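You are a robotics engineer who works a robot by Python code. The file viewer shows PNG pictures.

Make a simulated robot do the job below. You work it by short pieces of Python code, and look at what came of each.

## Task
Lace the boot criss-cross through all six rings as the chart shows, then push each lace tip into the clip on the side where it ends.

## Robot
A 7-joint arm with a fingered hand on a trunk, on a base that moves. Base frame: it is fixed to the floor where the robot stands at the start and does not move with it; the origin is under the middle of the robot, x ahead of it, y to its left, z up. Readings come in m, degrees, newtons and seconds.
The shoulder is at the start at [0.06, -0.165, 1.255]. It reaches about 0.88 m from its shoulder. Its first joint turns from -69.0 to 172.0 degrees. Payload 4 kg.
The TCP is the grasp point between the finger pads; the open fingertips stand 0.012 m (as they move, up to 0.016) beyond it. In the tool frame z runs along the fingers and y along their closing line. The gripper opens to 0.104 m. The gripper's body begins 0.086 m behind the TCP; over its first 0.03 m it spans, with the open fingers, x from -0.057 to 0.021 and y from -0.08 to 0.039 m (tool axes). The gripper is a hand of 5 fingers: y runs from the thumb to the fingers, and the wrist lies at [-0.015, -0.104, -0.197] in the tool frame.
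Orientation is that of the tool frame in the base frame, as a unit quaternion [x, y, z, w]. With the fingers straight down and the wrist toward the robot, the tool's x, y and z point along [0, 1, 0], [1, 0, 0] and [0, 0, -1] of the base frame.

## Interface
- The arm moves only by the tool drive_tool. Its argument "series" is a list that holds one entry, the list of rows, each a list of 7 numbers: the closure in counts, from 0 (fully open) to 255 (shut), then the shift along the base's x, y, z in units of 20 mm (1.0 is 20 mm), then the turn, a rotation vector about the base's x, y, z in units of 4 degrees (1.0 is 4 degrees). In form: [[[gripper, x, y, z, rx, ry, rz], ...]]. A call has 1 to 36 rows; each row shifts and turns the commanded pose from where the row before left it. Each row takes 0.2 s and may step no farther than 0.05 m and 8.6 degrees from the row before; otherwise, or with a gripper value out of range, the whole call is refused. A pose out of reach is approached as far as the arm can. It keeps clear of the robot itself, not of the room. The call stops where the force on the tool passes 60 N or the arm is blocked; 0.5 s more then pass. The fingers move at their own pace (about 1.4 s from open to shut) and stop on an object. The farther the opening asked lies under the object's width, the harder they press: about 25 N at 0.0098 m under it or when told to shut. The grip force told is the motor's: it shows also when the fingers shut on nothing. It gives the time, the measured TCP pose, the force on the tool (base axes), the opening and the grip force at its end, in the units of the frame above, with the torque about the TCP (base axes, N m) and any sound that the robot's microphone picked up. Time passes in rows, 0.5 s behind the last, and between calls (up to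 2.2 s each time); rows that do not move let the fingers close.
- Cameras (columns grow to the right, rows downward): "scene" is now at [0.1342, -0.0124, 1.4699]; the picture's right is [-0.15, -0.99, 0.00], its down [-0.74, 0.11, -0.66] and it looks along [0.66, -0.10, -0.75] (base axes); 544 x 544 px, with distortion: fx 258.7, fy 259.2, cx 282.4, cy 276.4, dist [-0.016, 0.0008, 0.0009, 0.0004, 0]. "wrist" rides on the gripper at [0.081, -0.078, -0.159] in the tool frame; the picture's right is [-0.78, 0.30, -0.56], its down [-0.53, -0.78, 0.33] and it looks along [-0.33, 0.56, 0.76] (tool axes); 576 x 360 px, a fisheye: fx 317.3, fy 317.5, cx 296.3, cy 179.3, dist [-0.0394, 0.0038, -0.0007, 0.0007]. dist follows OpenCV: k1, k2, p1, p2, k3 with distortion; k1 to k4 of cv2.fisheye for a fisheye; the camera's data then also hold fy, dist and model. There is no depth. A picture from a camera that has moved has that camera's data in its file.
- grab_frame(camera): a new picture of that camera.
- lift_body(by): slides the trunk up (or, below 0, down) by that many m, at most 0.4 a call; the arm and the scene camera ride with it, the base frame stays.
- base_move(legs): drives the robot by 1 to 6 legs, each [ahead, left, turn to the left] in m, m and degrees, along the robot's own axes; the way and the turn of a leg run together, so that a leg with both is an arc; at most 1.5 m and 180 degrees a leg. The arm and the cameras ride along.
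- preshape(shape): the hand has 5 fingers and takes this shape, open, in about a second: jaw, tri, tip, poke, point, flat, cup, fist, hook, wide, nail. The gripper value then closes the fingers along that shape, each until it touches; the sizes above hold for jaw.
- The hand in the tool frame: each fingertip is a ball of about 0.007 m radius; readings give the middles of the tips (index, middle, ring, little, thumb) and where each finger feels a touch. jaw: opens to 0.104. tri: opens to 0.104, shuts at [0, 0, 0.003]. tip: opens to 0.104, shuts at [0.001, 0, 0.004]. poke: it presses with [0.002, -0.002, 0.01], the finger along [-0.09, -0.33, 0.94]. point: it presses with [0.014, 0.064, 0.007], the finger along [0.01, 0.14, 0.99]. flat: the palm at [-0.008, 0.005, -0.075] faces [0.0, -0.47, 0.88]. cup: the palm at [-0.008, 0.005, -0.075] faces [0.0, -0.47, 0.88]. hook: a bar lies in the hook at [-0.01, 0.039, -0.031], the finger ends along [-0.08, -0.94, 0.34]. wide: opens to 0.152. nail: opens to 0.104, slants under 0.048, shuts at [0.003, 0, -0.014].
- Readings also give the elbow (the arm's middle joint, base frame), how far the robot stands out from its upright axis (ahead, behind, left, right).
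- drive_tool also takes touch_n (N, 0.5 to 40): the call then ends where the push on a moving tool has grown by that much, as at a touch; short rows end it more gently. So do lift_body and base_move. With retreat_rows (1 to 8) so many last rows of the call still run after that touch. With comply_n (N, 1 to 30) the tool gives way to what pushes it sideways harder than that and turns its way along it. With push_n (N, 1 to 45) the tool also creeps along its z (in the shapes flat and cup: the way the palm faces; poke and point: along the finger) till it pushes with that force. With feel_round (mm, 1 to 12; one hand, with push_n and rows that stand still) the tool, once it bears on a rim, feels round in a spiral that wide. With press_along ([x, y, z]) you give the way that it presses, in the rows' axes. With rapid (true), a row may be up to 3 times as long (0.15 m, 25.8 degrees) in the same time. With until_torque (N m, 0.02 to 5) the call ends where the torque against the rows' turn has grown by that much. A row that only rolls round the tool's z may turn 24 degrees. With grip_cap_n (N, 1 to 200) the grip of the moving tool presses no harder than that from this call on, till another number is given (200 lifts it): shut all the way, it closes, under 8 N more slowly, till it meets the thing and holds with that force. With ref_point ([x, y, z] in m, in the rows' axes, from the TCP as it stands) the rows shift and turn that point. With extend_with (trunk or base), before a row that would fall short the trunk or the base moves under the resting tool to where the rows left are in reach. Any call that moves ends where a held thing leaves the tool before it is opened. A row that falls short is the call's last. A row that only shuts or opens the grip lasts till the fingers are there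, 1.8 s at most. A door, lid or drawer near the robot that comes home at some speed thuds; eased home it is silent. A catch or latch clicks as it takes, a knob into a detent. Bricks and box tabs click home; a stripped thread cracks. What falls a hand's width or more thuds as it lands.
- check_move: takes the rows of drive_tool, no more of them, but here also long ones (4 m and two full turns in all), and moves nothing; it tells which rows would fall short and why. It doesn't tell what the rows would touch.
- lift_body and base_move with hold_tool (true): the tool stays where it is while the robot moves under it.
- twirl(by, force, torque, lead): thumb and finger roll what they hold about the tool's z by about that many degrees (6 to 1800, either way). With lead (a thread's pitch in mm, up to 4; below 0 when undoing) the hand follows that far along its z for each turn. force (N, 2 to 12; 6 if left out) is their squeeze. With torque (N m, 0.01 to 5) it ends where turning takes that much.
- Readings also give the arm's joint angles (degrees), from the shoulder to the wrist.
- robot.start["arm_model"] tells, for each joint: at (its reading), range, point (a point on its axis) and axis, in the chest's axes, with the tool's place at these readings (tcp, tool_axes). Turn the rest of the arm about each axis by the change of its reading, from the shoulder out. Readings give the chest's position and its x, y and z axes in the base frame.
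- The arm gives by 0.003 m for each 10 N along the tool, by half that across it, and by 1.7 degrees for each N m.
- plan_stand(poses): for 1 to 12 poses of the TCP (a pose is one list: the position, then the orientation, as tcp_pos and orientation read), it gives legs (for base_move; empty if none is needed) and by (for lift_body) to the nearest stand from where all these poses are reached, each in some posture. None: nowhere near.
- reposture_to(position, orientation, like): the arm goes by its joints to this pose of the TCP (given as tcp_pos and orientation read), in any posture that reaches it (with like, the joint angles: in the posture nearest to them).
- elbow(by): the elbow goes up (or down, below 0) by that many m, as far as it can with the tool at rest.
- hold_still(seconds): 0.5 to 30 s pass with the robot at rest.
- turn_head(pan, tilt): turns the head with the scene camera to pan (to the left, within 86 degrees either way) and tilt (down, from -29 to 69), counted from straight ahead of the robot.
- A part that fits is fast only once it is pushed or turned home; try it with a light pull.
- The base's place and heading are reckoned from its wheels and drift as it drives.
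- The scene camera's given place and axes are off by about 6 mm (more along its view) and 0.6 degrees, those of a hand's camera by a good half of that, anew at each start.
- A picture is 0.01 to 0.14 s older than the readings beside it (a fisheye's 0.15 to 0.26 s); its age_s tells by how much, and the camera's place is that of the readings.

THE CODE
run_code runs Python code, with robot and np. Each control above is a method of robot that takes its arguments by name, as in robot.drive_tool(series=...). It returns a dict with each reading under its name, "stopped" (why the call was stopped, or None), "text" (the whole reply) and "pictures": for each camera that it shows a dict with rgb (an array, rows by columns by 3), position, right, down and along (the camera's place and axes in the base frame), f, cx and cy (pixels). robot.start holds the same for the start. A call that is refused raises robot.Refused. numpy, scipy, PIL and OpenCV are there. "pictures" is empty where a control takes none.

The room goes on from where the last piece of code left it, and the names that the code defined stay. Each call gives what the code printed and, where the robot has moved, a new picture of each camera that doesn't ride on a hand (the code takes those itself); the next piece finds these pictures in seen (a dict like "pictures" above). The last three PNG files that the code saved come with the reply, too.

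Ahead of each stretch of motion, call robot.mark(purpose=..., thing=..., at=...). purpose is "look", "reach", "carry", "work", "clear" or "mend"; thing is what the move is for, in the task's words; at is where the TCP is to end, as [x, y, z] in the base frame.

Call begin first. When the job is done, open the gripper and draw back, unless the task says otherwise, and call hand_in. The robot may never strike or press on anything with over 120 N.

Request:
begin()

```text
The code runs in /workdir/runs/start0.
time_s: 0.0
tcp_pos: [0.2631, 0.1708, 1.1149]
orientation: [0.707, 0.707, -0.001, -0.001]
contact_force: [0.1, -0.5, -0.3]
moment: [0.02, 0.01, 0.0]
width: 0.1037
grasp_force: 0.0
shape: jaw
fingertips: [[0.0059, 0.058, 0.0034], [-0.0111, 0.0594, 0.0044], [-0.0284, 0.0585, -0.0005], [-0.0431, 0.0576, -0.0184], [0.0002, -0.0594, 0.0019]]
joint angles: [121.7, -11.0, -90.4, 125.3, 86.1, -93.6, 136.2]
elbow: [0.3399, -0.0835, 1.4274]
trunk travel left (down, up): [-0.75, 0.16]
robot x, y, heading: [-0.0011, -0.0015, 0.2]
stands out: [0.425, 0.24, 0.24, 0.24]
chest position: [0.0017, -0.0006, 1.2552]
chest axes: [[1.0, 0.0, -0.0018], [0.0, 1.0, 0.0002], [0.0018, -0.0002, 1.0]]
head pan, tilt: [-8.5, 48.3]
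at 0 s; pictures: scene
```

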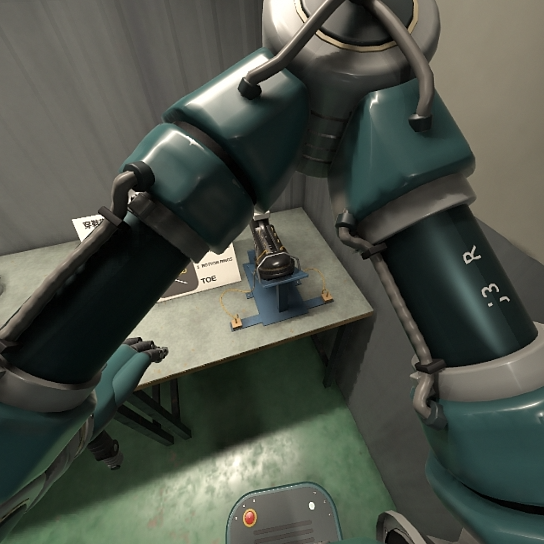

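```python
import pprint, cv2
from PIL import Image
for k,v in robot.start.items():
    if k!='pictures': print(k, v)
def save(p,name,scale=1,box=None):
    im=Image.fromarray(p['rgb'])
    if box: im=im.crop(box)
    if scale!=1: im=im.resize((int(im.width*scale),int(im.height*scale)),Image.LANCZOS)
    im.save(name)
r=robot.grab_frame(camera='wrist')
print(r.keys())
w=r['pictures']['wrist']
print({k:v for k,v in w.items() if k!='rgb'})
save(w,'w.png',2)
s=robot.start['pictures']['scene']
print({k:v for k,v in s.items() if k!='rgb'})
save(s,'s.png',4,(140,180,390,370))
```

```text
stopped None
text time_s: 0.0
tcp_pos: [0.2631, 0.1708, 1.1149]
orientation: [0.707, 0.707, -0.001, -0.001]
contact_force: [0.1, -0.5, -0.3]
moment: [0.02, 0.01, 0.0]
width: 0.1037
grasp_force: 0.0
shape: jaw
fingertips: [[0.0059, 0.058, 0.0034], [-0.0111, 0.0594, 0.0044], [-0.0284, 0.0585, -0.0005], [-0.0431, 0.0576, -0.0184], [0.0002, -0.0594, 0.0019]]
joint angles: [121.7, -11.0, -90.4, 125.3, 86.1, -93.6, 136.2]
elbow: [0.3399, -0.0835, 1.4274]
trunk travel left (down, up): [-0.75, 0.16]
robot x, y, heading: [-0.0011, -0.0015, 0.2]
stands out: [0.425, 0.24, 0.24, 0.24]
chest position: [0.0017, -0.0006, 1.2552]
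chest axes: [[1.0, 0.0, -0.0018], [0.0, 1.0, 0.0002], [0.0018, -0.0002, 1.0]]
head pan, tilt: [-8.5, 48.3]
time_s 0.0
tcp_pos [0.2631, 0.1708, 1.1149]
orientation [0.707, 0.707, -0.001, -0.001]
contact_force [0.1, -0.5, -0.3]
moment [0.02, 0.01, 0.0]
width 0.1037
grasp_force 0.0
shape jaw
fingertips [[0.0059, 0.058, 0.0034], [-0.0111, 0.0594, 0.0044], [-0.0284, 0.0585, -0.0005], [-0.0431, 0.0576, -0.0184], [0.0002, -0.0594, 0.0019]]
joint angles [121.7, -11.0, -90.4, 125.3, 86.1, -93.6, 136.2]
elbow [0.3399, -0.0835, 1.4274]
trunk travel left (down, up) [-0.75, 0.16]
robot x, y, heading [-0.0011, -0.0015, 0.2]
stands out [0.425, 0.24, 0.24, 0.24]
chest position [0.0017, -0.0006, 1.2552]
chest axes [[1.0, 0.0, -0.0018], [0.0, 1.0, 0.0002], [0.0018, -0.0002, 1.0]]
head pan, tilt [-8.5, 48.3]
arm_model {'at': [121.66, -10.99, -90.38, 125.32, 86.06, -93.57, 136.19], 'range': [[-66.0, 170.0], [-23.0, 147.0], [-147.0, 147.0], [2.0, 144.0], [-164.0, 164.0], [-115.0, 115.0], [-172.0, 172.0]], 'point': [[0.0577, -0.0948, 0.0], [0.0577, -0.1648, 0.0], [0.1428, -0.1453, 0.0528], [0.3383, -0.0803, 0.1736], [0.2874, 0.0049, 0.1414], [0.1543, 0.1552, 0.0575], [0.1875, 0.1552, 0.0137]], 'axis': [[0.0, -1.0, 0.0002], [0.5264, -0.0002, -0.8502], [0.8346, 0.1907, 0.5167], [-0.5275, 0.0066, 0.8495], [-0.612, 0.6906, -0.3854], [0.5517, 0.7219, 0.4177], [0.6037, 0.0, -0.7972]], 'slides': [False, False, False, False, False, False, False], 'tcp': [0.2592, 0.1702, -0.1395], 'tool_axes': [[-0.0002, 1.0, -0.0002], [1.0, 0.0002, 0.0023], [0.0023, -0.0002, -1.0]]}
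dict_keys(['stopped', 'text', 'taken', 'pictures'])
{'position': array([0.1849, 0.253 , 1.274 ]), 'right': array([ 0.2972, -0.776 ,  0.5563]), 'down': array([-0.7771, -0.535 , -0.3312]), 'along': array([ 0.5547, -0.3339, -0.762 ]), 'f': 317.3, 'cx': 296.3, 'cy': 179.3, 'fy': 317.5, 'dist': array([-0.0394,  0.0038, -0.0007,  0.0007]), 'model': 'fisheye', 'age_s': 0.233}
{'position': array([ 0.1342, -0.0124,  1.4699]), 'right': array([-1.470e-01, -9.891e-01,  1.000e-04]), 'down': array([-0.7394,  0.1098, -0.6642]), 'along': array([ 0.657 , -0.0977, -0.7475]), 'f': 258.7, 'cx': 282.4, 'cy': 276.4, 'fy': 259.2, 'dist': array([-0.016 ,  0.0008,  0.0009,  0.0004,  0.    ]), 'model': 'radial', 'age_s': 0.099}
at 0 s; pictures: w.png, s.png
```

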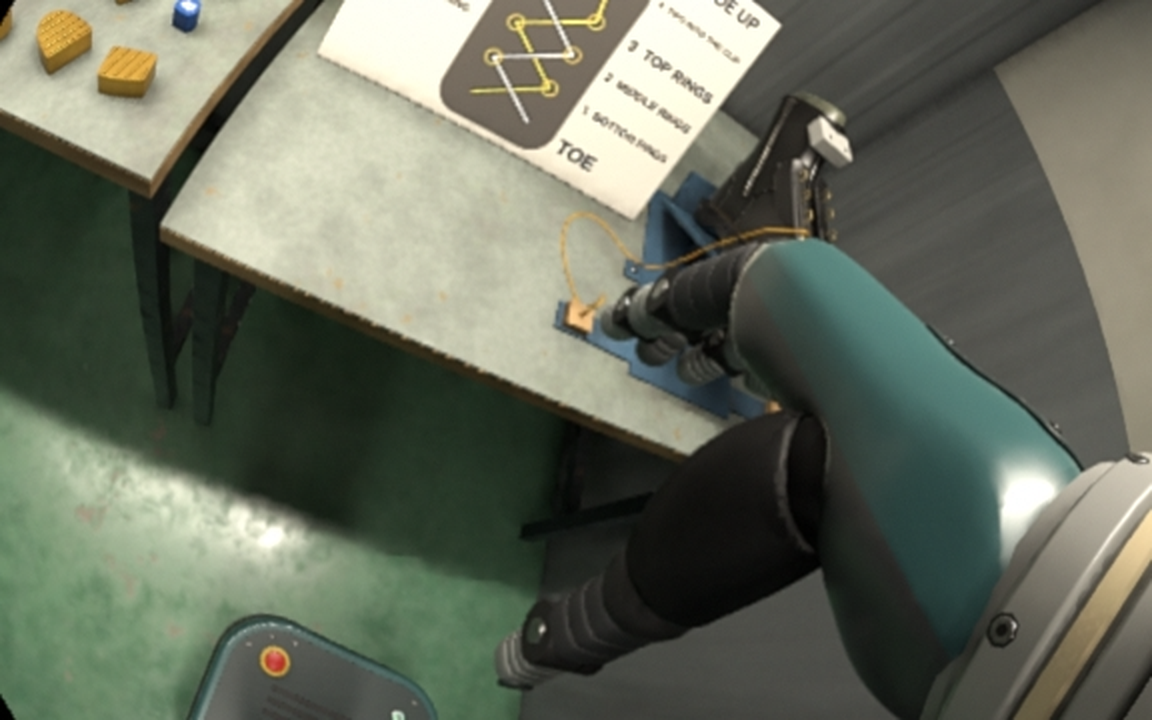

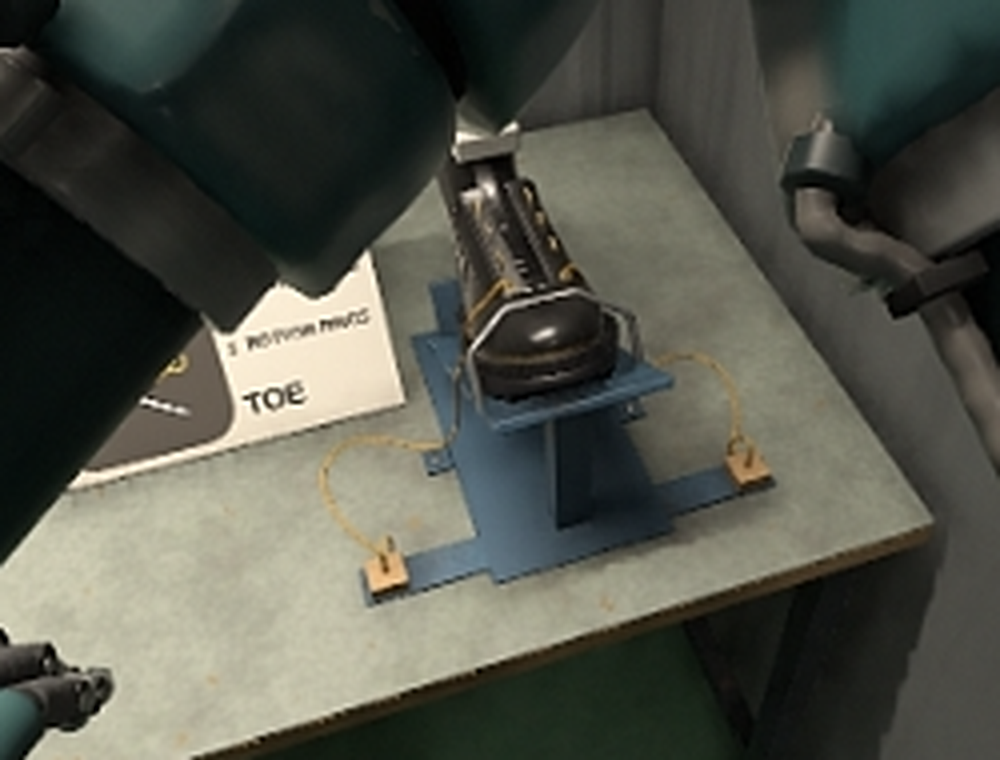

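```python
from scipy.spatial.transform import Rotation as Rot
np.set_printoptions(precision=4,suppress=True,linewidth=150)
def Kmat(p): return np.array([[p['f'],0,p['cx']],[0,p.get('fy',p['f']),p['cy']],[0,0,1.]])
def Rc(p):
    R=np.array([p['right'],p['down'],p['along']]).T
    u,_,vt=np.linalg.svd(R); return u@vt
def ray(p,uv):
    pts=np.array(uv,float).reshape(1,1,2)
    if p['model']=='fisheye': n=cv2.fisheye.undistortPoints(pts,Kmat(p),np.array(p['dist'],float))[0,0]
    else: n=cv2.undistortPoints(pts,Kmat(p),np.array(p['dist'],float))[0,0]
    d=Rc(p)@np.array([n[0],n[1],1]); return np.array(p['position'],float),d/np.linalg.norm(d)
def proj(p,X):
    X=np.atleast_2d(np.array(X,float)); c=(X-p['position'])@Rc(p)
    if p['model']=='fisheye': uv=cv2.fisheye.projectPoints(c.reshape(-1,1,3),np.zeros(3),np.zeros(3),Kmat(p),np.array(p['dist'],float))[0]
    else: uv=cv2.projectPoints(c.reshape(-1,1,3),np.zeros(3),np.zeros(3),Kmat(p),np.array(p['dist'],float))[0]
    return uv.reshape(-1,2).squeeze()
def tri(obs):
    A=np.zeros((3,3));b=np.zeros(3)
    for p,uv in obs:
        o,d=ray(p,uv); M=np.eye(3)-np.outer(d,d); A+=M;b+=M@o
    X=np.linalg.solve(A,b)
    return X,[np.round(proj(p,X)-uv,1) for p,uv in obs]
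def onz(p,uv,z):
    o,d=ray(p,uv); return o+d*(z-o[2])/d[2]
w0=w;s0=s
print(tri([(s,(236.2,323.2)),(w,(290,158))]))
print(tri([(s,(140+405/4,180+402/4)),(w,(318,109))]))
print(tri([(s,(140+485/4,180+140/4)),(w,(415,70))]))
save(w,'w.png',5,(260,20,460,220))
save(w,'w2.png',5,(150,0,400,120))
```

```text
(array([0.5747, 0.0674, 0.7813]), [array([-0.4, -1.1]), array([-0.6,  1.7])])
(array([0.7549, 0.0465, 0.7747]), [array([-0.8, -1.5]), array([-0.6,  2.3])])
(array([ 0.8094, -0.0423,  1.0071]), [array([-1.6, -2.3]), array([-0.8,  3.4])])
at 0 s; pictures: w.png, w2.png
```

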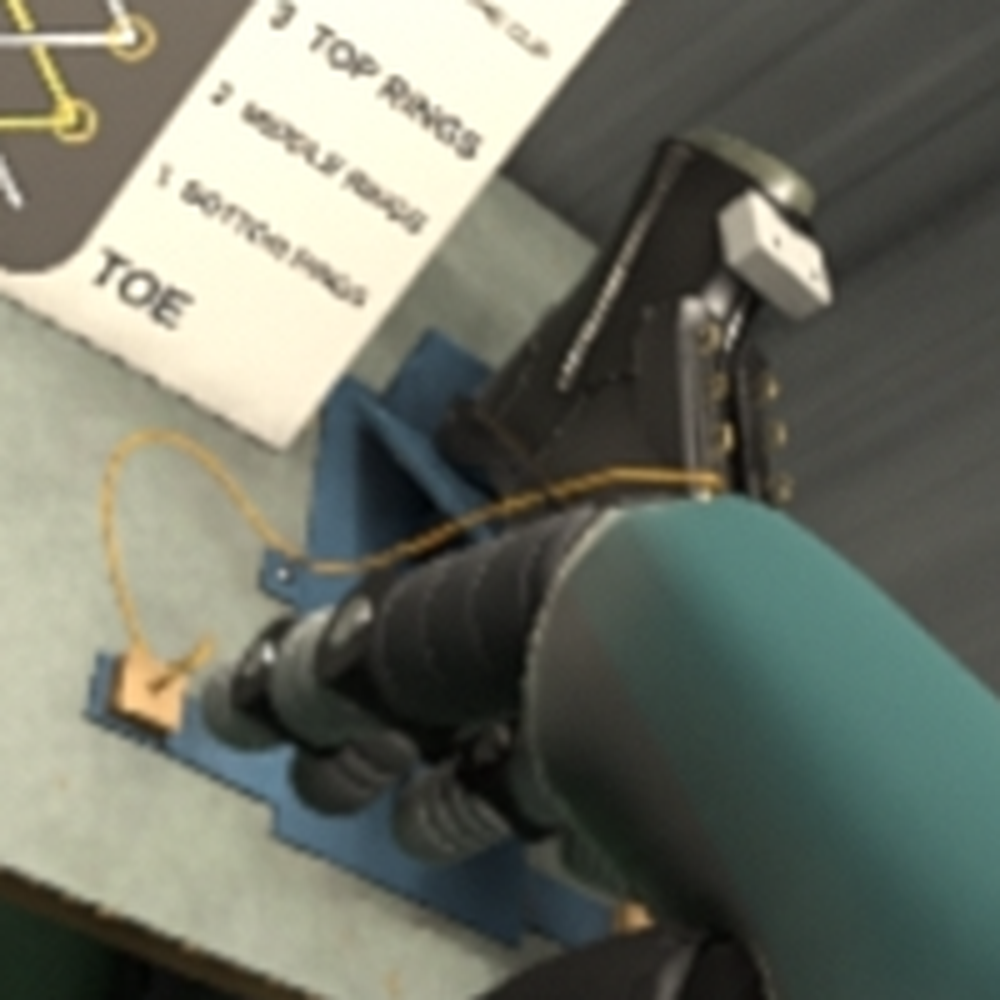

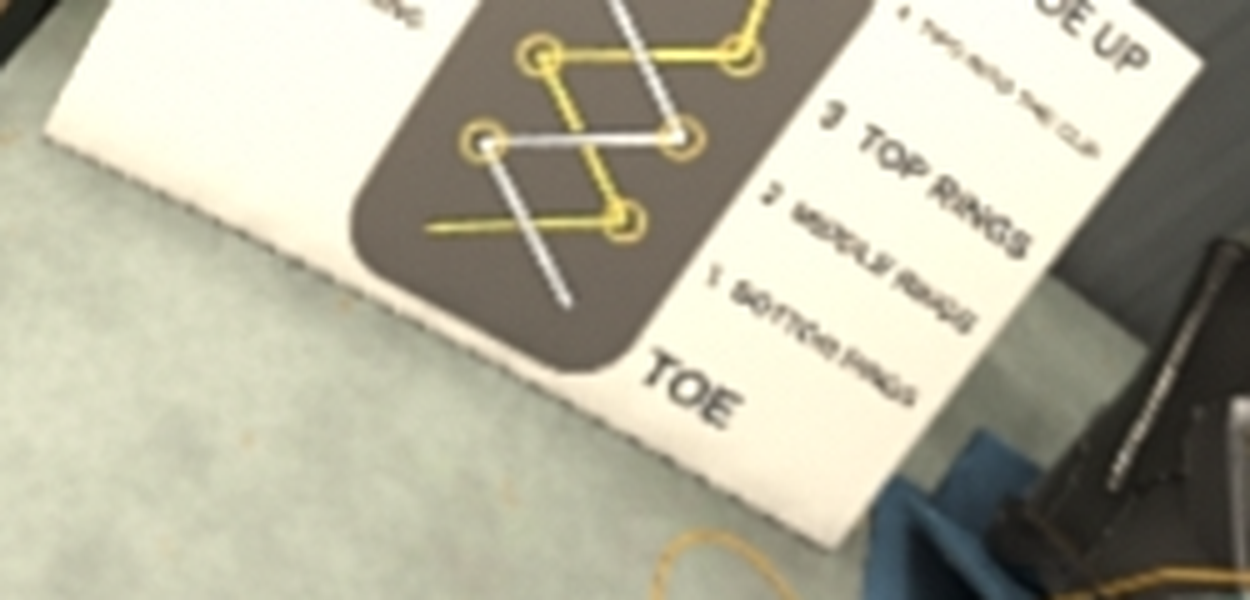

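```python
am=robot.start['arm_model']
Q0=np.array(am['at']);PT=np.array(am['point']);AX=np.array(am['axis']);AX/=np.linalg.norm(AX,axis=1)[:,None]
RNG=np.array(am['range']);T0=np.array(am['tcp']);R0=np.array(am['tool_axes']).T
def fk(q,pts=False):
    R=np.eye(3);t=np.zeros(3);P=[]
    for i in range(7):
        P.append(R@PT[i]+t)
        Ri=Rot.from_rotvec(AX[i]*np.radians(q[i]-Q0[i])).as_matrix()
        t=t+R@(PT[i]-Ri@PT[i]);R=R@Ri
    if pts: return R@T0+t,R@R0,np.array(P)
    return R@T0+t,R@R0
print(fk(np.zeros(7),True))
for uv in [(374,310),(301,208),(190,369),(0,256)]:
    print(uv,onz(s,uv,0.765))
for uv in [(236.2,323.2),(327,296.5),(264,326),(308,312)]:
    print(uv,onz(s,uv,0.78))
for uv in [(82,113),(345,230),(160,28),(318,109)]:
    print(uv,onz(w,uv,0.765))
save(s,'s.png',10,(225,200,345,340))
```

```text
(array([ 0.024 , -0.1501, -0.8804]), array([[ 0.0003,  0.7998, -0.6003],
       [ 1.    , -0.0005, -0.0002],
       [-0.0005, -0.6003, -0.7998]]), array([[ 0.0577, -0.0948,  0.    ],
       [ 0.0577, -0.1648,  0.    ],
       [ 0.058 , -0.1648, -0.102 ],
       [ 0.0784, -0.1648, -0.34  ],
       [ 0.0586, -0.1649, -0.4424],
       [ 0.0589, -0.165 , -0.66  ],
       [ 0.059 , -0.165 , -0.7149]]))
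(374, 310) [ 0.5645 -0.3796  0.765 ]
(301, 208) [ 1.1719 -0.2564  0.765 ]
(190, 369) [0.4523 0.1995 0.765 ]
(0, 256) [1.0296 0.9993 0.765 ]
(236.2, 323.2) [0.5713 0.0663 0.78  ]
(327, 296.5) [ 0.6301 -0.2367  0.78  ]
(264, 326) [ 0.549  -0.0174  0.78  ]
(308, 312) [ 0.5791 -0.1609  0.78  ]
(82, 113) [0.4106 0.4563 0.765 ]
(345, 230) [ 0.5164 -0.1256  0.765 ]
(160, 28) [0.6849 0.4701 0.765 ]
(318, 109) [0.7745 0.0433 0.765 ]
at 0 s; pictures: s.png
```

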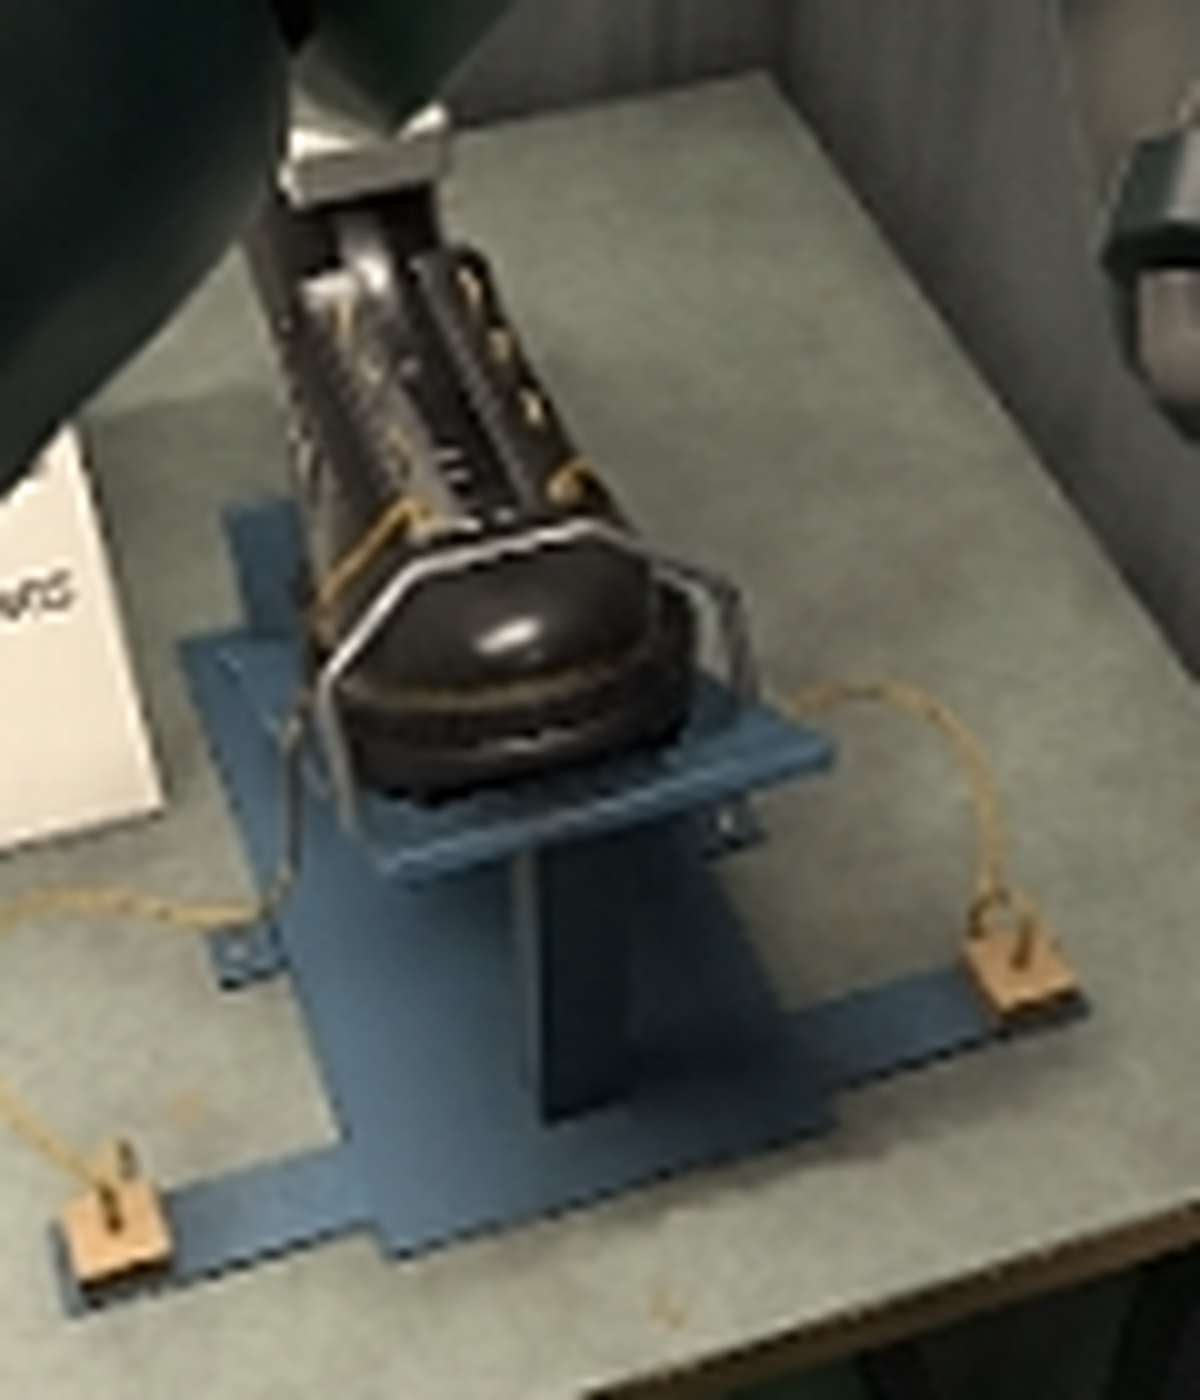

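```python
from scipy.optimize import least_squares
CH=np.array([0.0017,-0.0006,1.2552])
def ik(pos,R,q0,ch=None,wreg=1e-3):
    ch=CH if ch is None else ch
    def f(q):
        p,Rr=fk(q)
        return np.r_[(p+ch-pos)*10,Rot.from_matrix(Rr@R.T).as_rotvec(),wreg*np.radians(q-q0)]
    r=least_squares(f,np.clip(q0,RNG[:,0]+1,RNG[:,1]-1),bounds=(RNG[:,0],RNG[:,1]),x_scale=57.)
    return r.x,np.linalg.norm(r.fun[:6])
Rdown=np.array([[0,1,0],[1,0,0],[0,0,-1.]]).T
def Rz(a): return Rot.from_euler('z',a,degrees=True).as_matrix()
def Rx(a): return Rot.from_euler('x',a,degrees=True).as_matrix()
def Ry(a): return Rot.from_euler('y',a,degrees=True).as_matrix()
rng=np.random.default_rng(0)
def sols(pos,R,n=25,ch=None):
    out=[]
    for i in range(n):
        q,e=ik(np.array(pos),R,rng.uniform(RNG[:,0],RNG[:,1]),ch)
        if e<2e-3: out.append(q)
    return sorted(out,key=lambda q:q[2])
for q in sols([0.66,-0.06,1.0],Rz(11)@Rdown,40):
    print(np.round(q),fk(q,True)[2][3]+CH)
```

```text
[ 117.   16. -147.   86.   82.  -24.   70.] [ 0.3592 -0.2496  1.3931]
[ 103.   29. -121.   86. -110.   43. -119.] [ 0.3595 -0.314   1.317 ]
[ 100.   30. -115.   86. -113.   46. -121.] [ 0.3586 -0.3221  1.2991]
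[  99.   31. -114.   86. -113.   47. -121.] [ 0.3584 -0.3235  1.2953]
[  93.   32. -105.   86.   63.  -52.   56.] [ 0.3564 -0.3315  1.2686]
[ 85.  34. -92.  86.  58. -59.  51.] [ 0.3525 -0.3368  1.228 ]
[ 81.  34. -86.  86.  56. -62.  49.] [ 0.3504 -0.3366  1.2104]
[ 74.  33. -77.  86.  51. -66.  45.] [ 0.3464 -0.3329  1.1807]
[ 74.  33. -76.  86.  51. -66.  45.] [ 0.3463 -0.3327  1.1795]
[  71.   32.  -71.   86. -131.   69. -137.] [ 0.3437 -0.3284  1.1624]
[ 66.  30. -64.  86.  45. -72.  39.] [ 0.3402 -0.3209  1.1411]
[ 65.  30. -62.  86.  44. -73.  39.] [ 0.3393 -0.3186  1.136 ]
[ 61.  28. -56.  86.  41. -76.  36.] [ 0.3359 -0.3095  1.1182]
[  53.   21.  -41.   86. -148.   82. -153.] [ 0.3257 -0.2745  1.0731]
[  50.   17.  -34.   86. -153.   85. -158.] [ 0.3206 -0.253   1.055 ]
[ 42.  -0. -12.  86.   7. -91.   3.] [ 0.303  -0.1593  1.0173]
[ 41.  -9.  -2.  86.  -2. -91.  -6.] [ 0.2962 -0.1118  1.0164]
[ 41.  -9.  -2.  86.  -3. -91.  -7.] [ 0.2959 -0.1096  1.0166]
[ 43. -23.  15.  86. 163.  89. 159.] [ 0.2881 -0.0371  1.0379]
at 0 s; pictures: none, as the robot has not moved
```

```python
def quat(R): return Rot.from_matrix(R).as_quat().tolist()
ST={}
def upd(r,show=True):
    ST['p']=np.array(r['tcp_pos']);ST['R']=Rot.from_quat(r['orientation']).as_matrix();ST['q']=np.array(r['joint angles']);ST['r']=r
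    ST['ch']=np.array(r['chest position'])
    if show: print('t',r['time_s'],'stop',r['stopped'],'p',r['tcp_pos'],'F',r['contact_force'],'w',r['width'],'g',r['grasp_force'],'q',r['joint angles'],'elb',r['elbow'])
    return r
pos=np.array([0.54,0.02,1.09]);R=Rz(11)@Rdown
q,e=ik(pos,R,np.array([66,30,-64,100,45,-72,39.]));print(q,e,fk(q,True)[2][3]+CH)
robot.mark(purpose='look',thing='the chart and the boot',at=pos.tolist())
r=upd(robot.reposture_to(position=pos.tolist(),orientation=quat(R),like=q.tolist()))
print(r['text'])
WV=[]
def wpic(name='w.png',scale=2,box=None):
    p=robot.grab_frame(camera='wrist')['pictures']['wrist']; p['tcp']=ST['p'].copy();p['R']=ST['R'].copy();p['tips']=ST['r']['fingertips'];WV.append(p)
    if name: save(p,name,scale,box)
    print('WV',len(WV)-1);return p
w=wpic()
```

```text
[ 71.6918  26.3357 -62.8378 110.1804  46.4787 -95.3185  58.4213] 6.799201424298569e-07 [ 0.3592 -0.3003  1.1663]
t 3.1 stop None p [0.5399, 0.0201, 1.0906] F [-0.3, -0.5, -0.4] w 0.1036 g 0.0 q [71.7, 26.0, -62.4, 110.6, 46.4, -96.2, 58.5] elb [0.3613, -0.2979, 1.1678]
time_s: 3.1
tcp_pos: [0.5399, 0.0201, 1.0906]
orientation: [0.635, 0.772, -0.001, -0.002]
contact_force: [-0.3, -0.5, -0.4]
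moment: [0.0, -0.01, -0.02]
width: 0.1036
grasp_force: 0.0
shape: jaw
fingertips: [[0.0059, 0.058, 0.0034], [-0.0111, 0.0594, 0.0044], [-0.0284, 0.0585, -0.0005], [-0.0431, 0.0576, -0.0184], [0.0002, -0.0594, 0.0019]]
joint angles: [71.7, 26.0, -62.4, 110.6, 46.4, -96.2, 58.5]
elbow: [0.3613, -0.2979, 1.1678]
trunk travel left (down, up): [-0.75, 0.16]
robot x, y, heading: [-0.0011, -0.0015, 0.2]
stands out: [0.619, 0.24, 0.24, 0.373]
chest position: [0.0035, -0.002, 1.2547]
chest axes: [[1.0, 0.0, -0.0028], [0.0, 1.0, 0.0017], [0.0028, -0.0017, 1.0]]
head pan, tilt: [-8.5, 48.3]
WV 0
at 3 s; pictures: scene, w.png
```

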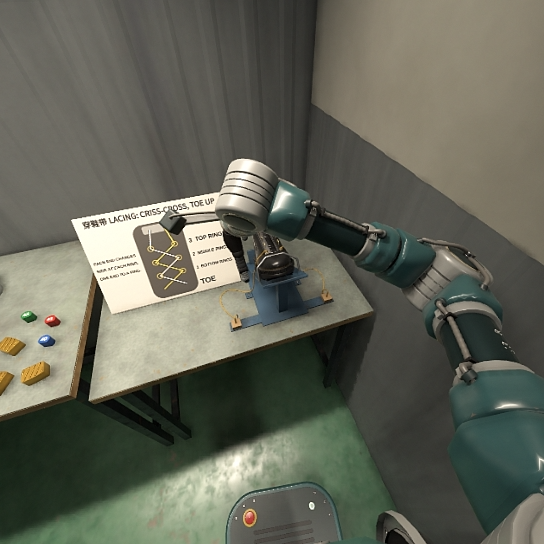

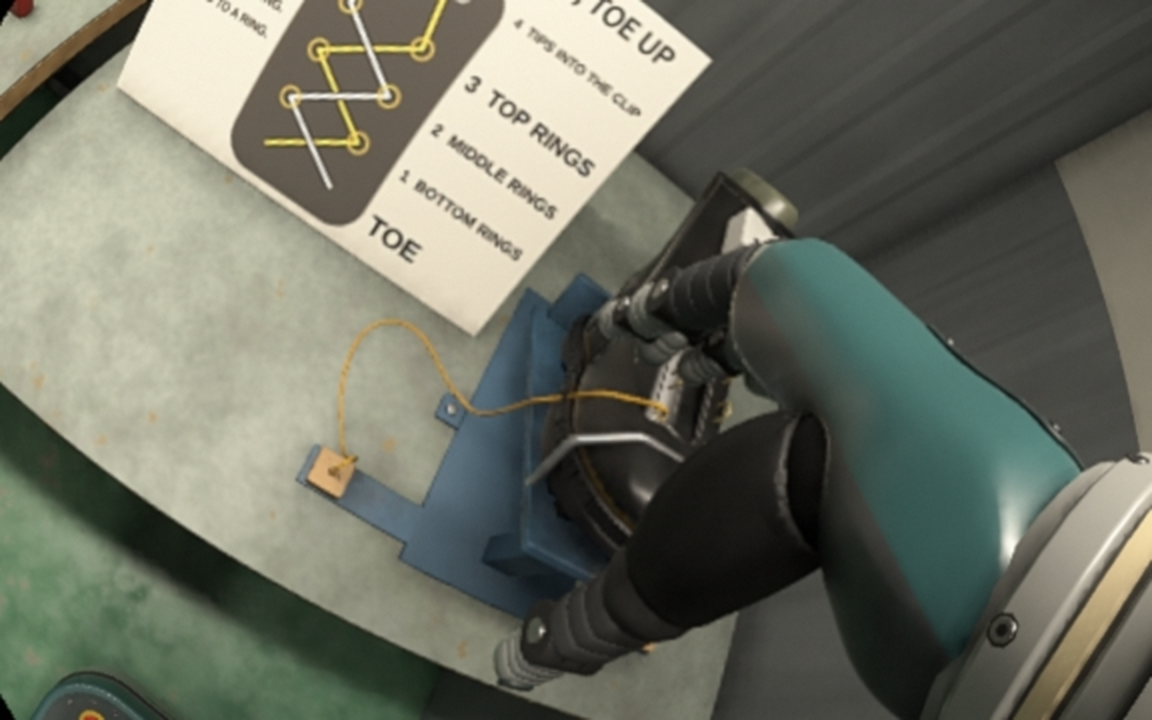

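```python
s1=seen['scene']
save(s1,'s.png',7,(65,185,250,320))
save(w,'w.png',10,(130,190,230,270))
save(w,'w2.png',8,(270,70,410,240))
```

```text
at 3 s; pictures: s.png, w.png, w2.png
```

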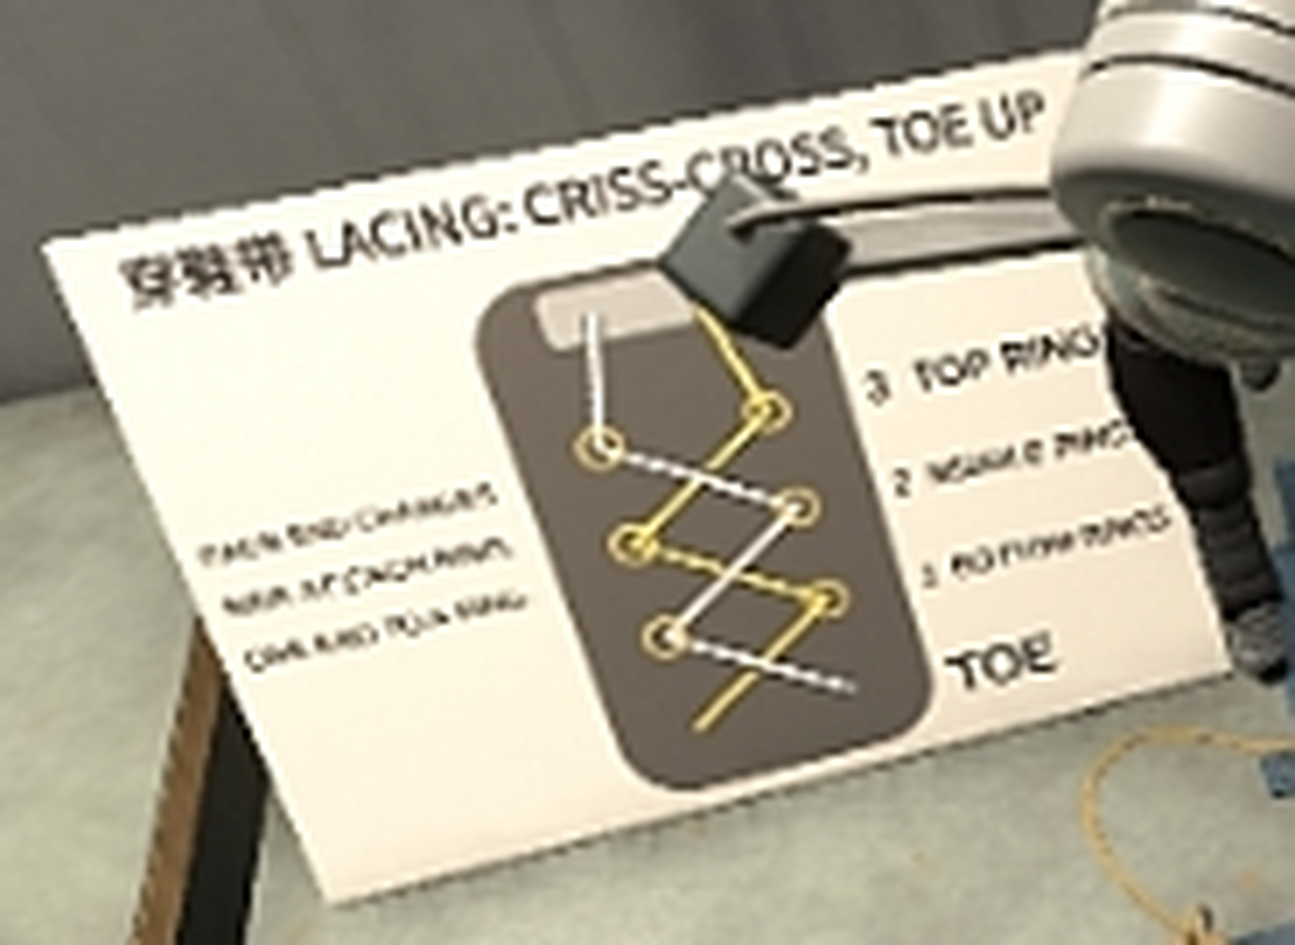

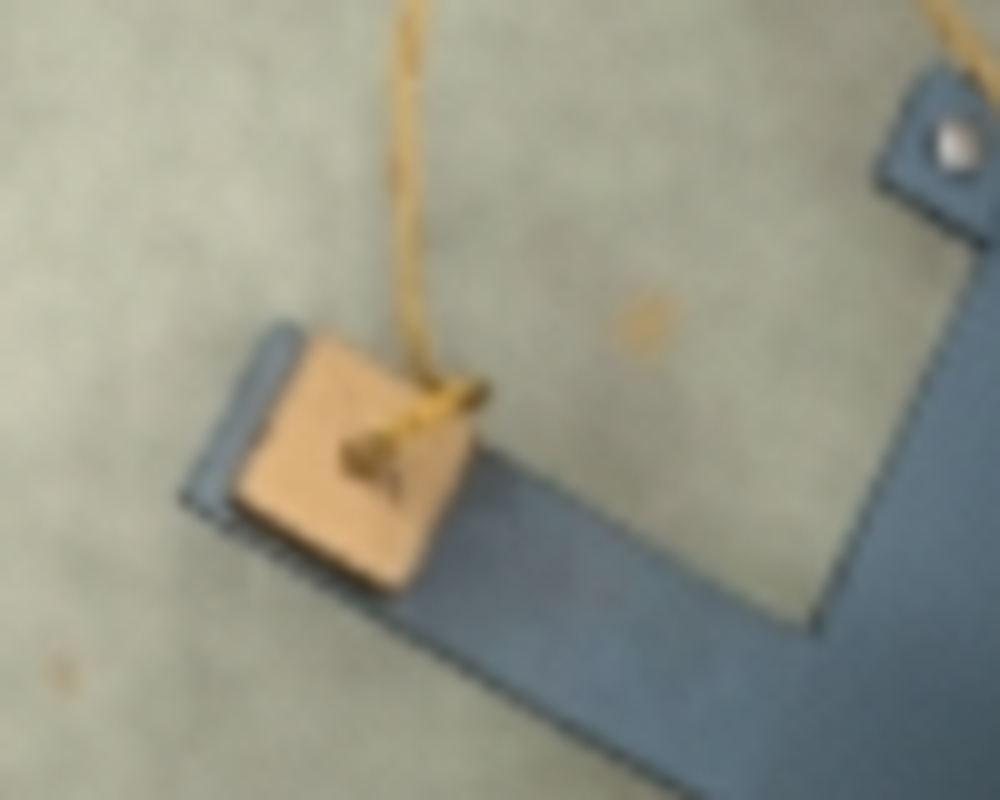

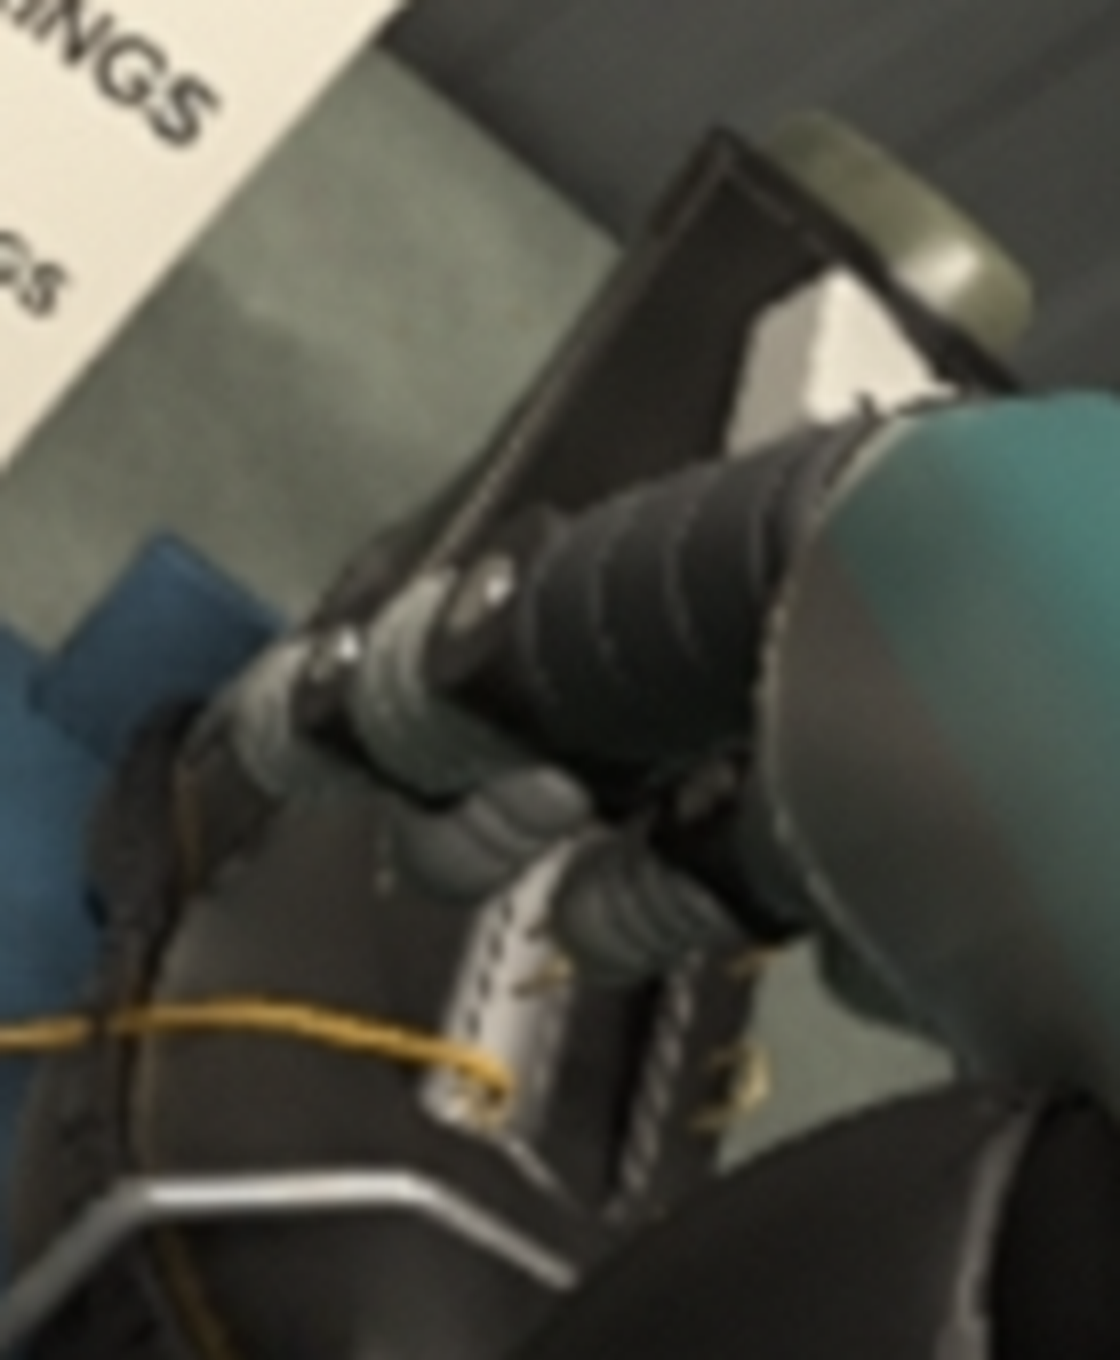

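```python
print('eyeL',tri([(w,(331.2,207.5)),(s0,(267,251.7)),(w0,(401,118.4))]))
print('eyeL',tri([(w,(331.2,207.5)),(w0,(401,118.4))]))
print('eyeR',tri([(w,(359,210)),(s0,(281.5,249))]))
print('L1',tri([(w,(338,192)),(s0,(264.5,244.5)),(w0,(404.5,107))]))
print('L2',tri([(s0,(262,237)),(w0,(403.5,97))]))
print('L3',tri([(s0,(259.3,231.5)),(w0,(401.5,87.5))]))
print('R1',tri([(s0,(278.3,240.5)),(w0,(417,117.5))]))
print('R2',tri([(s0,(275,234.5)),(w0,(415.5,106.5))]))
print('R3',tri([(s0,(272,228.5)),(w0,(414,97.5))]))
print('holderL',tri([(w,(166,236)),(w0,(291,157.5))]),tri([(w,(166,236)),(w0,(291,157.5)),(s0,(236.3,322.3))]))
print('loop top',tri([(w,(177.5,229.3)),(w0,(301.5,148.5))]))
print('clip corner',tri([(w,(374.5,103.5)),(w0,(410.5,58.2))]))
print('chart',tri([(w,(237,167)),(w0,(317.3,109.5))]),tri([(w,(355.5,30.5)),(w0,(390.5,12.6))]))
```

```text
eyeL (array([ 0.6751, -0.048 ,  0.9708]), [array([-1. , -0.7]), array([-0.3, -0.9]), array([0. , 1.5])])
eyeL (array([ 0.6747, -0.047 ,  0.973 ]), [array([-0.6, -1.5]), array([0.5, 0.8])])
eyeR (array([ 0.7172, -0.0975,  0.9448]), [array([-5.4,  3.2]), array([ 0.4, -2.9])])
L1 (array([ 0.6917, -0.0414,  0.984 ]), [array([ 0.7, -1.6]), array([-0.9, -0.9]), array([-0.3,  2.7])])
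L2 (array([ 0.7301, -0.0387,  0.9805]), [array([-0.6, -0.9]), array([-0.4,  1.4])])
L3 (array([ 0.7611, -0.0331,  0.9774]), [array([-0.6, -1. ]), array([-0.4,  1.5])])
R1 (array([ 0.7052, -0.0839,  0.9822]), [array([-0.5, -0.9]), array([-0.4,  1.3])])
R2 (array([ 0.7355, -0.0776,  0.9816]), [array([-0.7, -1.2]), array([-0.5,  1.7])])
R3 (array([ 0.7652, -0.0726,  0.9806]), [array([-0.5, -0.9]), array([-0.4,  1.3])])
holderL (array([0.5679, 0.0716, 0.7979]), [array([-0.2, -0.6]), array([0.2, 0.4])]) (array([0.571 , 0.0684, 0.7894]), [array([1.6, 0.3]), array([-0.4,  1.8]), array([-1.2, -0.6])])
loop top (array([0.5805, 0.0671, 0.8236]), [array([-0.5, -1.6]), array([0.5, 1. ])])
clip corner (array([ 0.8203, -0.0112,  1.023 ]), [array([ 0. , -0.1]), array([0. , 0.1])])
chart (array([0.7437, 0.0543, 0.7889]), [array([-0., -0.]), array([0., 0.])]) (array([0.8978, 0.0798, 1.0425]), [array([ 0., -0.]), array([-0.,  0.])])
at 3 s; pictures: none, as the robot has not moved
```

```python
robot.mark(purpose='look',thing='the six rings',at=[0.72,-0.095,1.03])
r=upd(robot.preshape(shape='tip'));print(r['fingertips'])
CMD={'p':pos.copy(),'R':R.copy(),'g':0}
from scipy.spatial.transform import Slerp
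def mkrows(wps,step=0.03,ang=6.0,p=None,R=None,g=None,ease=True):
    # wps: list of (pos,R,g); piecewise straight, from commanded pose
    p=CMD['p'].copy() if p is None else p;R=CMD['R'].copy() if R is None else R;g=CMD['g'] if g is None else g
    rows=[]
    for wp in wps:
        p1=p if wp[0] is None else np.array(wp[0],float);R1=R if wp[1] is None else wp[1];g1=g if wp[2] is None else wp[2]
        st=wp[3] if len(wp)>3 else step
        rv=Rot.from_matrix(R1@R.T).as_rotvec(degrees=True)
        n=int(max(1,np.ceil(np.linalg.norm(p1-p)/st-1e-6),np.ceil(np.linalg.norm(rv)/ang-1e-6)))
        for i in range(n):
            rows.append([float(g+(g1-g)*(i+1)/n)]+((p1-p)/n/0.02).tolist()+(rv/n/4).tolist())
        p,R,g=p1,R1,g1
    return rows,p,R,g
def go(wps,step=0.03,ang=6.0,still=0,show=True,**kw):
    rows,p,R,g=mkrows(wps,step,ang)
    rows+= [[g,0,0,0,0,0,0]]*still
    for i in range(0,len(rows),36):
        r=upd(robot.drive_tool(series=[rows[i:i+36]],**kw),show)
        if r['stopped']:
            CMD.update(p=ST['p'].copy(),R=ST['R'].copy(),g=g);print(r['text']);return r
    CMD.update(p=p,R=R,g=g)
    if show: print('  err mm',np.round((ST['p']-p)*1000,1),'deg',np.round(Rot.from_matrix(ST['R']@R.T).as_rotvec(degrees=True),2))
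    return r
def chk(wps,step=0.03,ang=6.0):
    rows,*_=mkrows(wps,step,ang);print(len(rows),robot.check_move(series=[rows[:36]])['text'])
BO=np.array([0.733,-0.058,0.981]);BR=Rz(11)
def B(u,v,h): return BO+BR@np.array([u,v,h])
wps=[(B(-0.015,-0.04,0.045),BR@Rdown,170)]
chk(wps)
save(robot.grab_frame(camera='wrist')['pictures']['wrist'],'w.png',2)
```

```text
t 4.0 stop None p [0.5398, 0.0201, 1.0906] F [0.2, -0.4, -0.3] w 0.1035 g 0.0 q [71.7, 25.9, -62.4, 110.6, 46.4, -96.2, 58.6] elb [0.3613, -0.2979, 1.1678]
[[-0.0001, 0.0576, 0.0026], [-0.0082, -0.0039, -0.0454], [-0.0257, -0.0065, -0.0526], [-0.0361, -0.0089, -0.0579], [0.0002, -0.0594, 0.0019]]
8 every row is in reach
fingertips at the last pose, as now bent (base frame): [[0.783, -0.089, 1.023], [0.723, -0.11, 1.072], [0.723, -0.126, 1.079], [0.724, -0.137, 1.083], [0.668, -0.111, 1.024]]
at 4 s; pictures: scene, w.png
```

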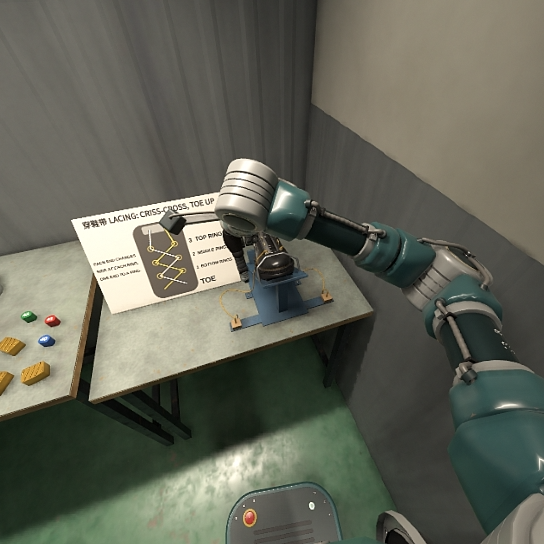

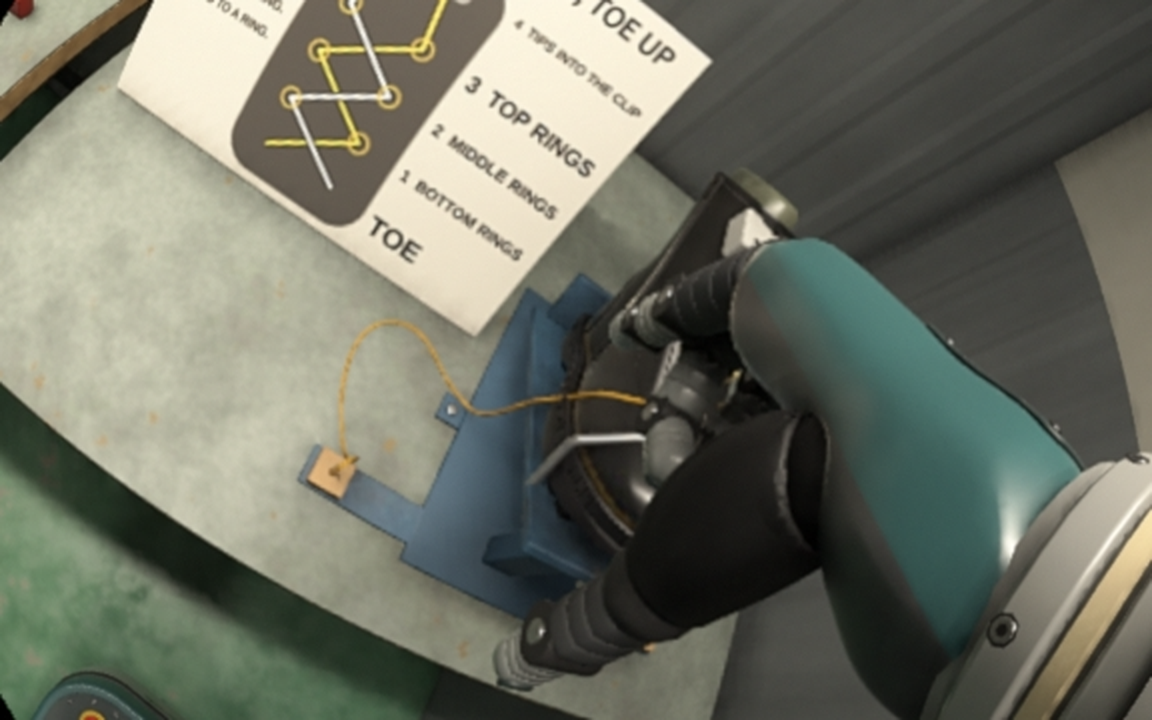

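```python
r=go([(B(-0.015,-0.045,0.045),BR@Rdown,150)])
print(r['fingertips'])
w=wpic()
c=proj(w,BO);print(c)
save(w,'w2.png',6,(int(c[0]-100),int(c[1]-110),int(c[0]+100),int(c[1]+90)))
```

```text
t 6.1 stop None p [0.7271, -0.1053, 1.0248] F [-0.8, 0.3, 0.3] w 0.0466 g 7.8 q [70.9, 27.0, -60.1, 69.3, 50.8, -68.8, 25.3] elb [0.3583, -0.3066, 1.162]
  err mm [ 0.2 -0.3 -1.2] deg [0.06 0.25 0.12]
[[0.0, 0.029, 0.0042], [-0.0097, -0.0055, -0.0469], [-0.0256, -0.0068, -0.0551], [-0.0356, -0.0084, -0.0628], [0.0004, -0.0309, 0.0035]]
WV 1
[215.9374 201.8199]
at 6 s; pictures: scene, w.png, w2.png
```

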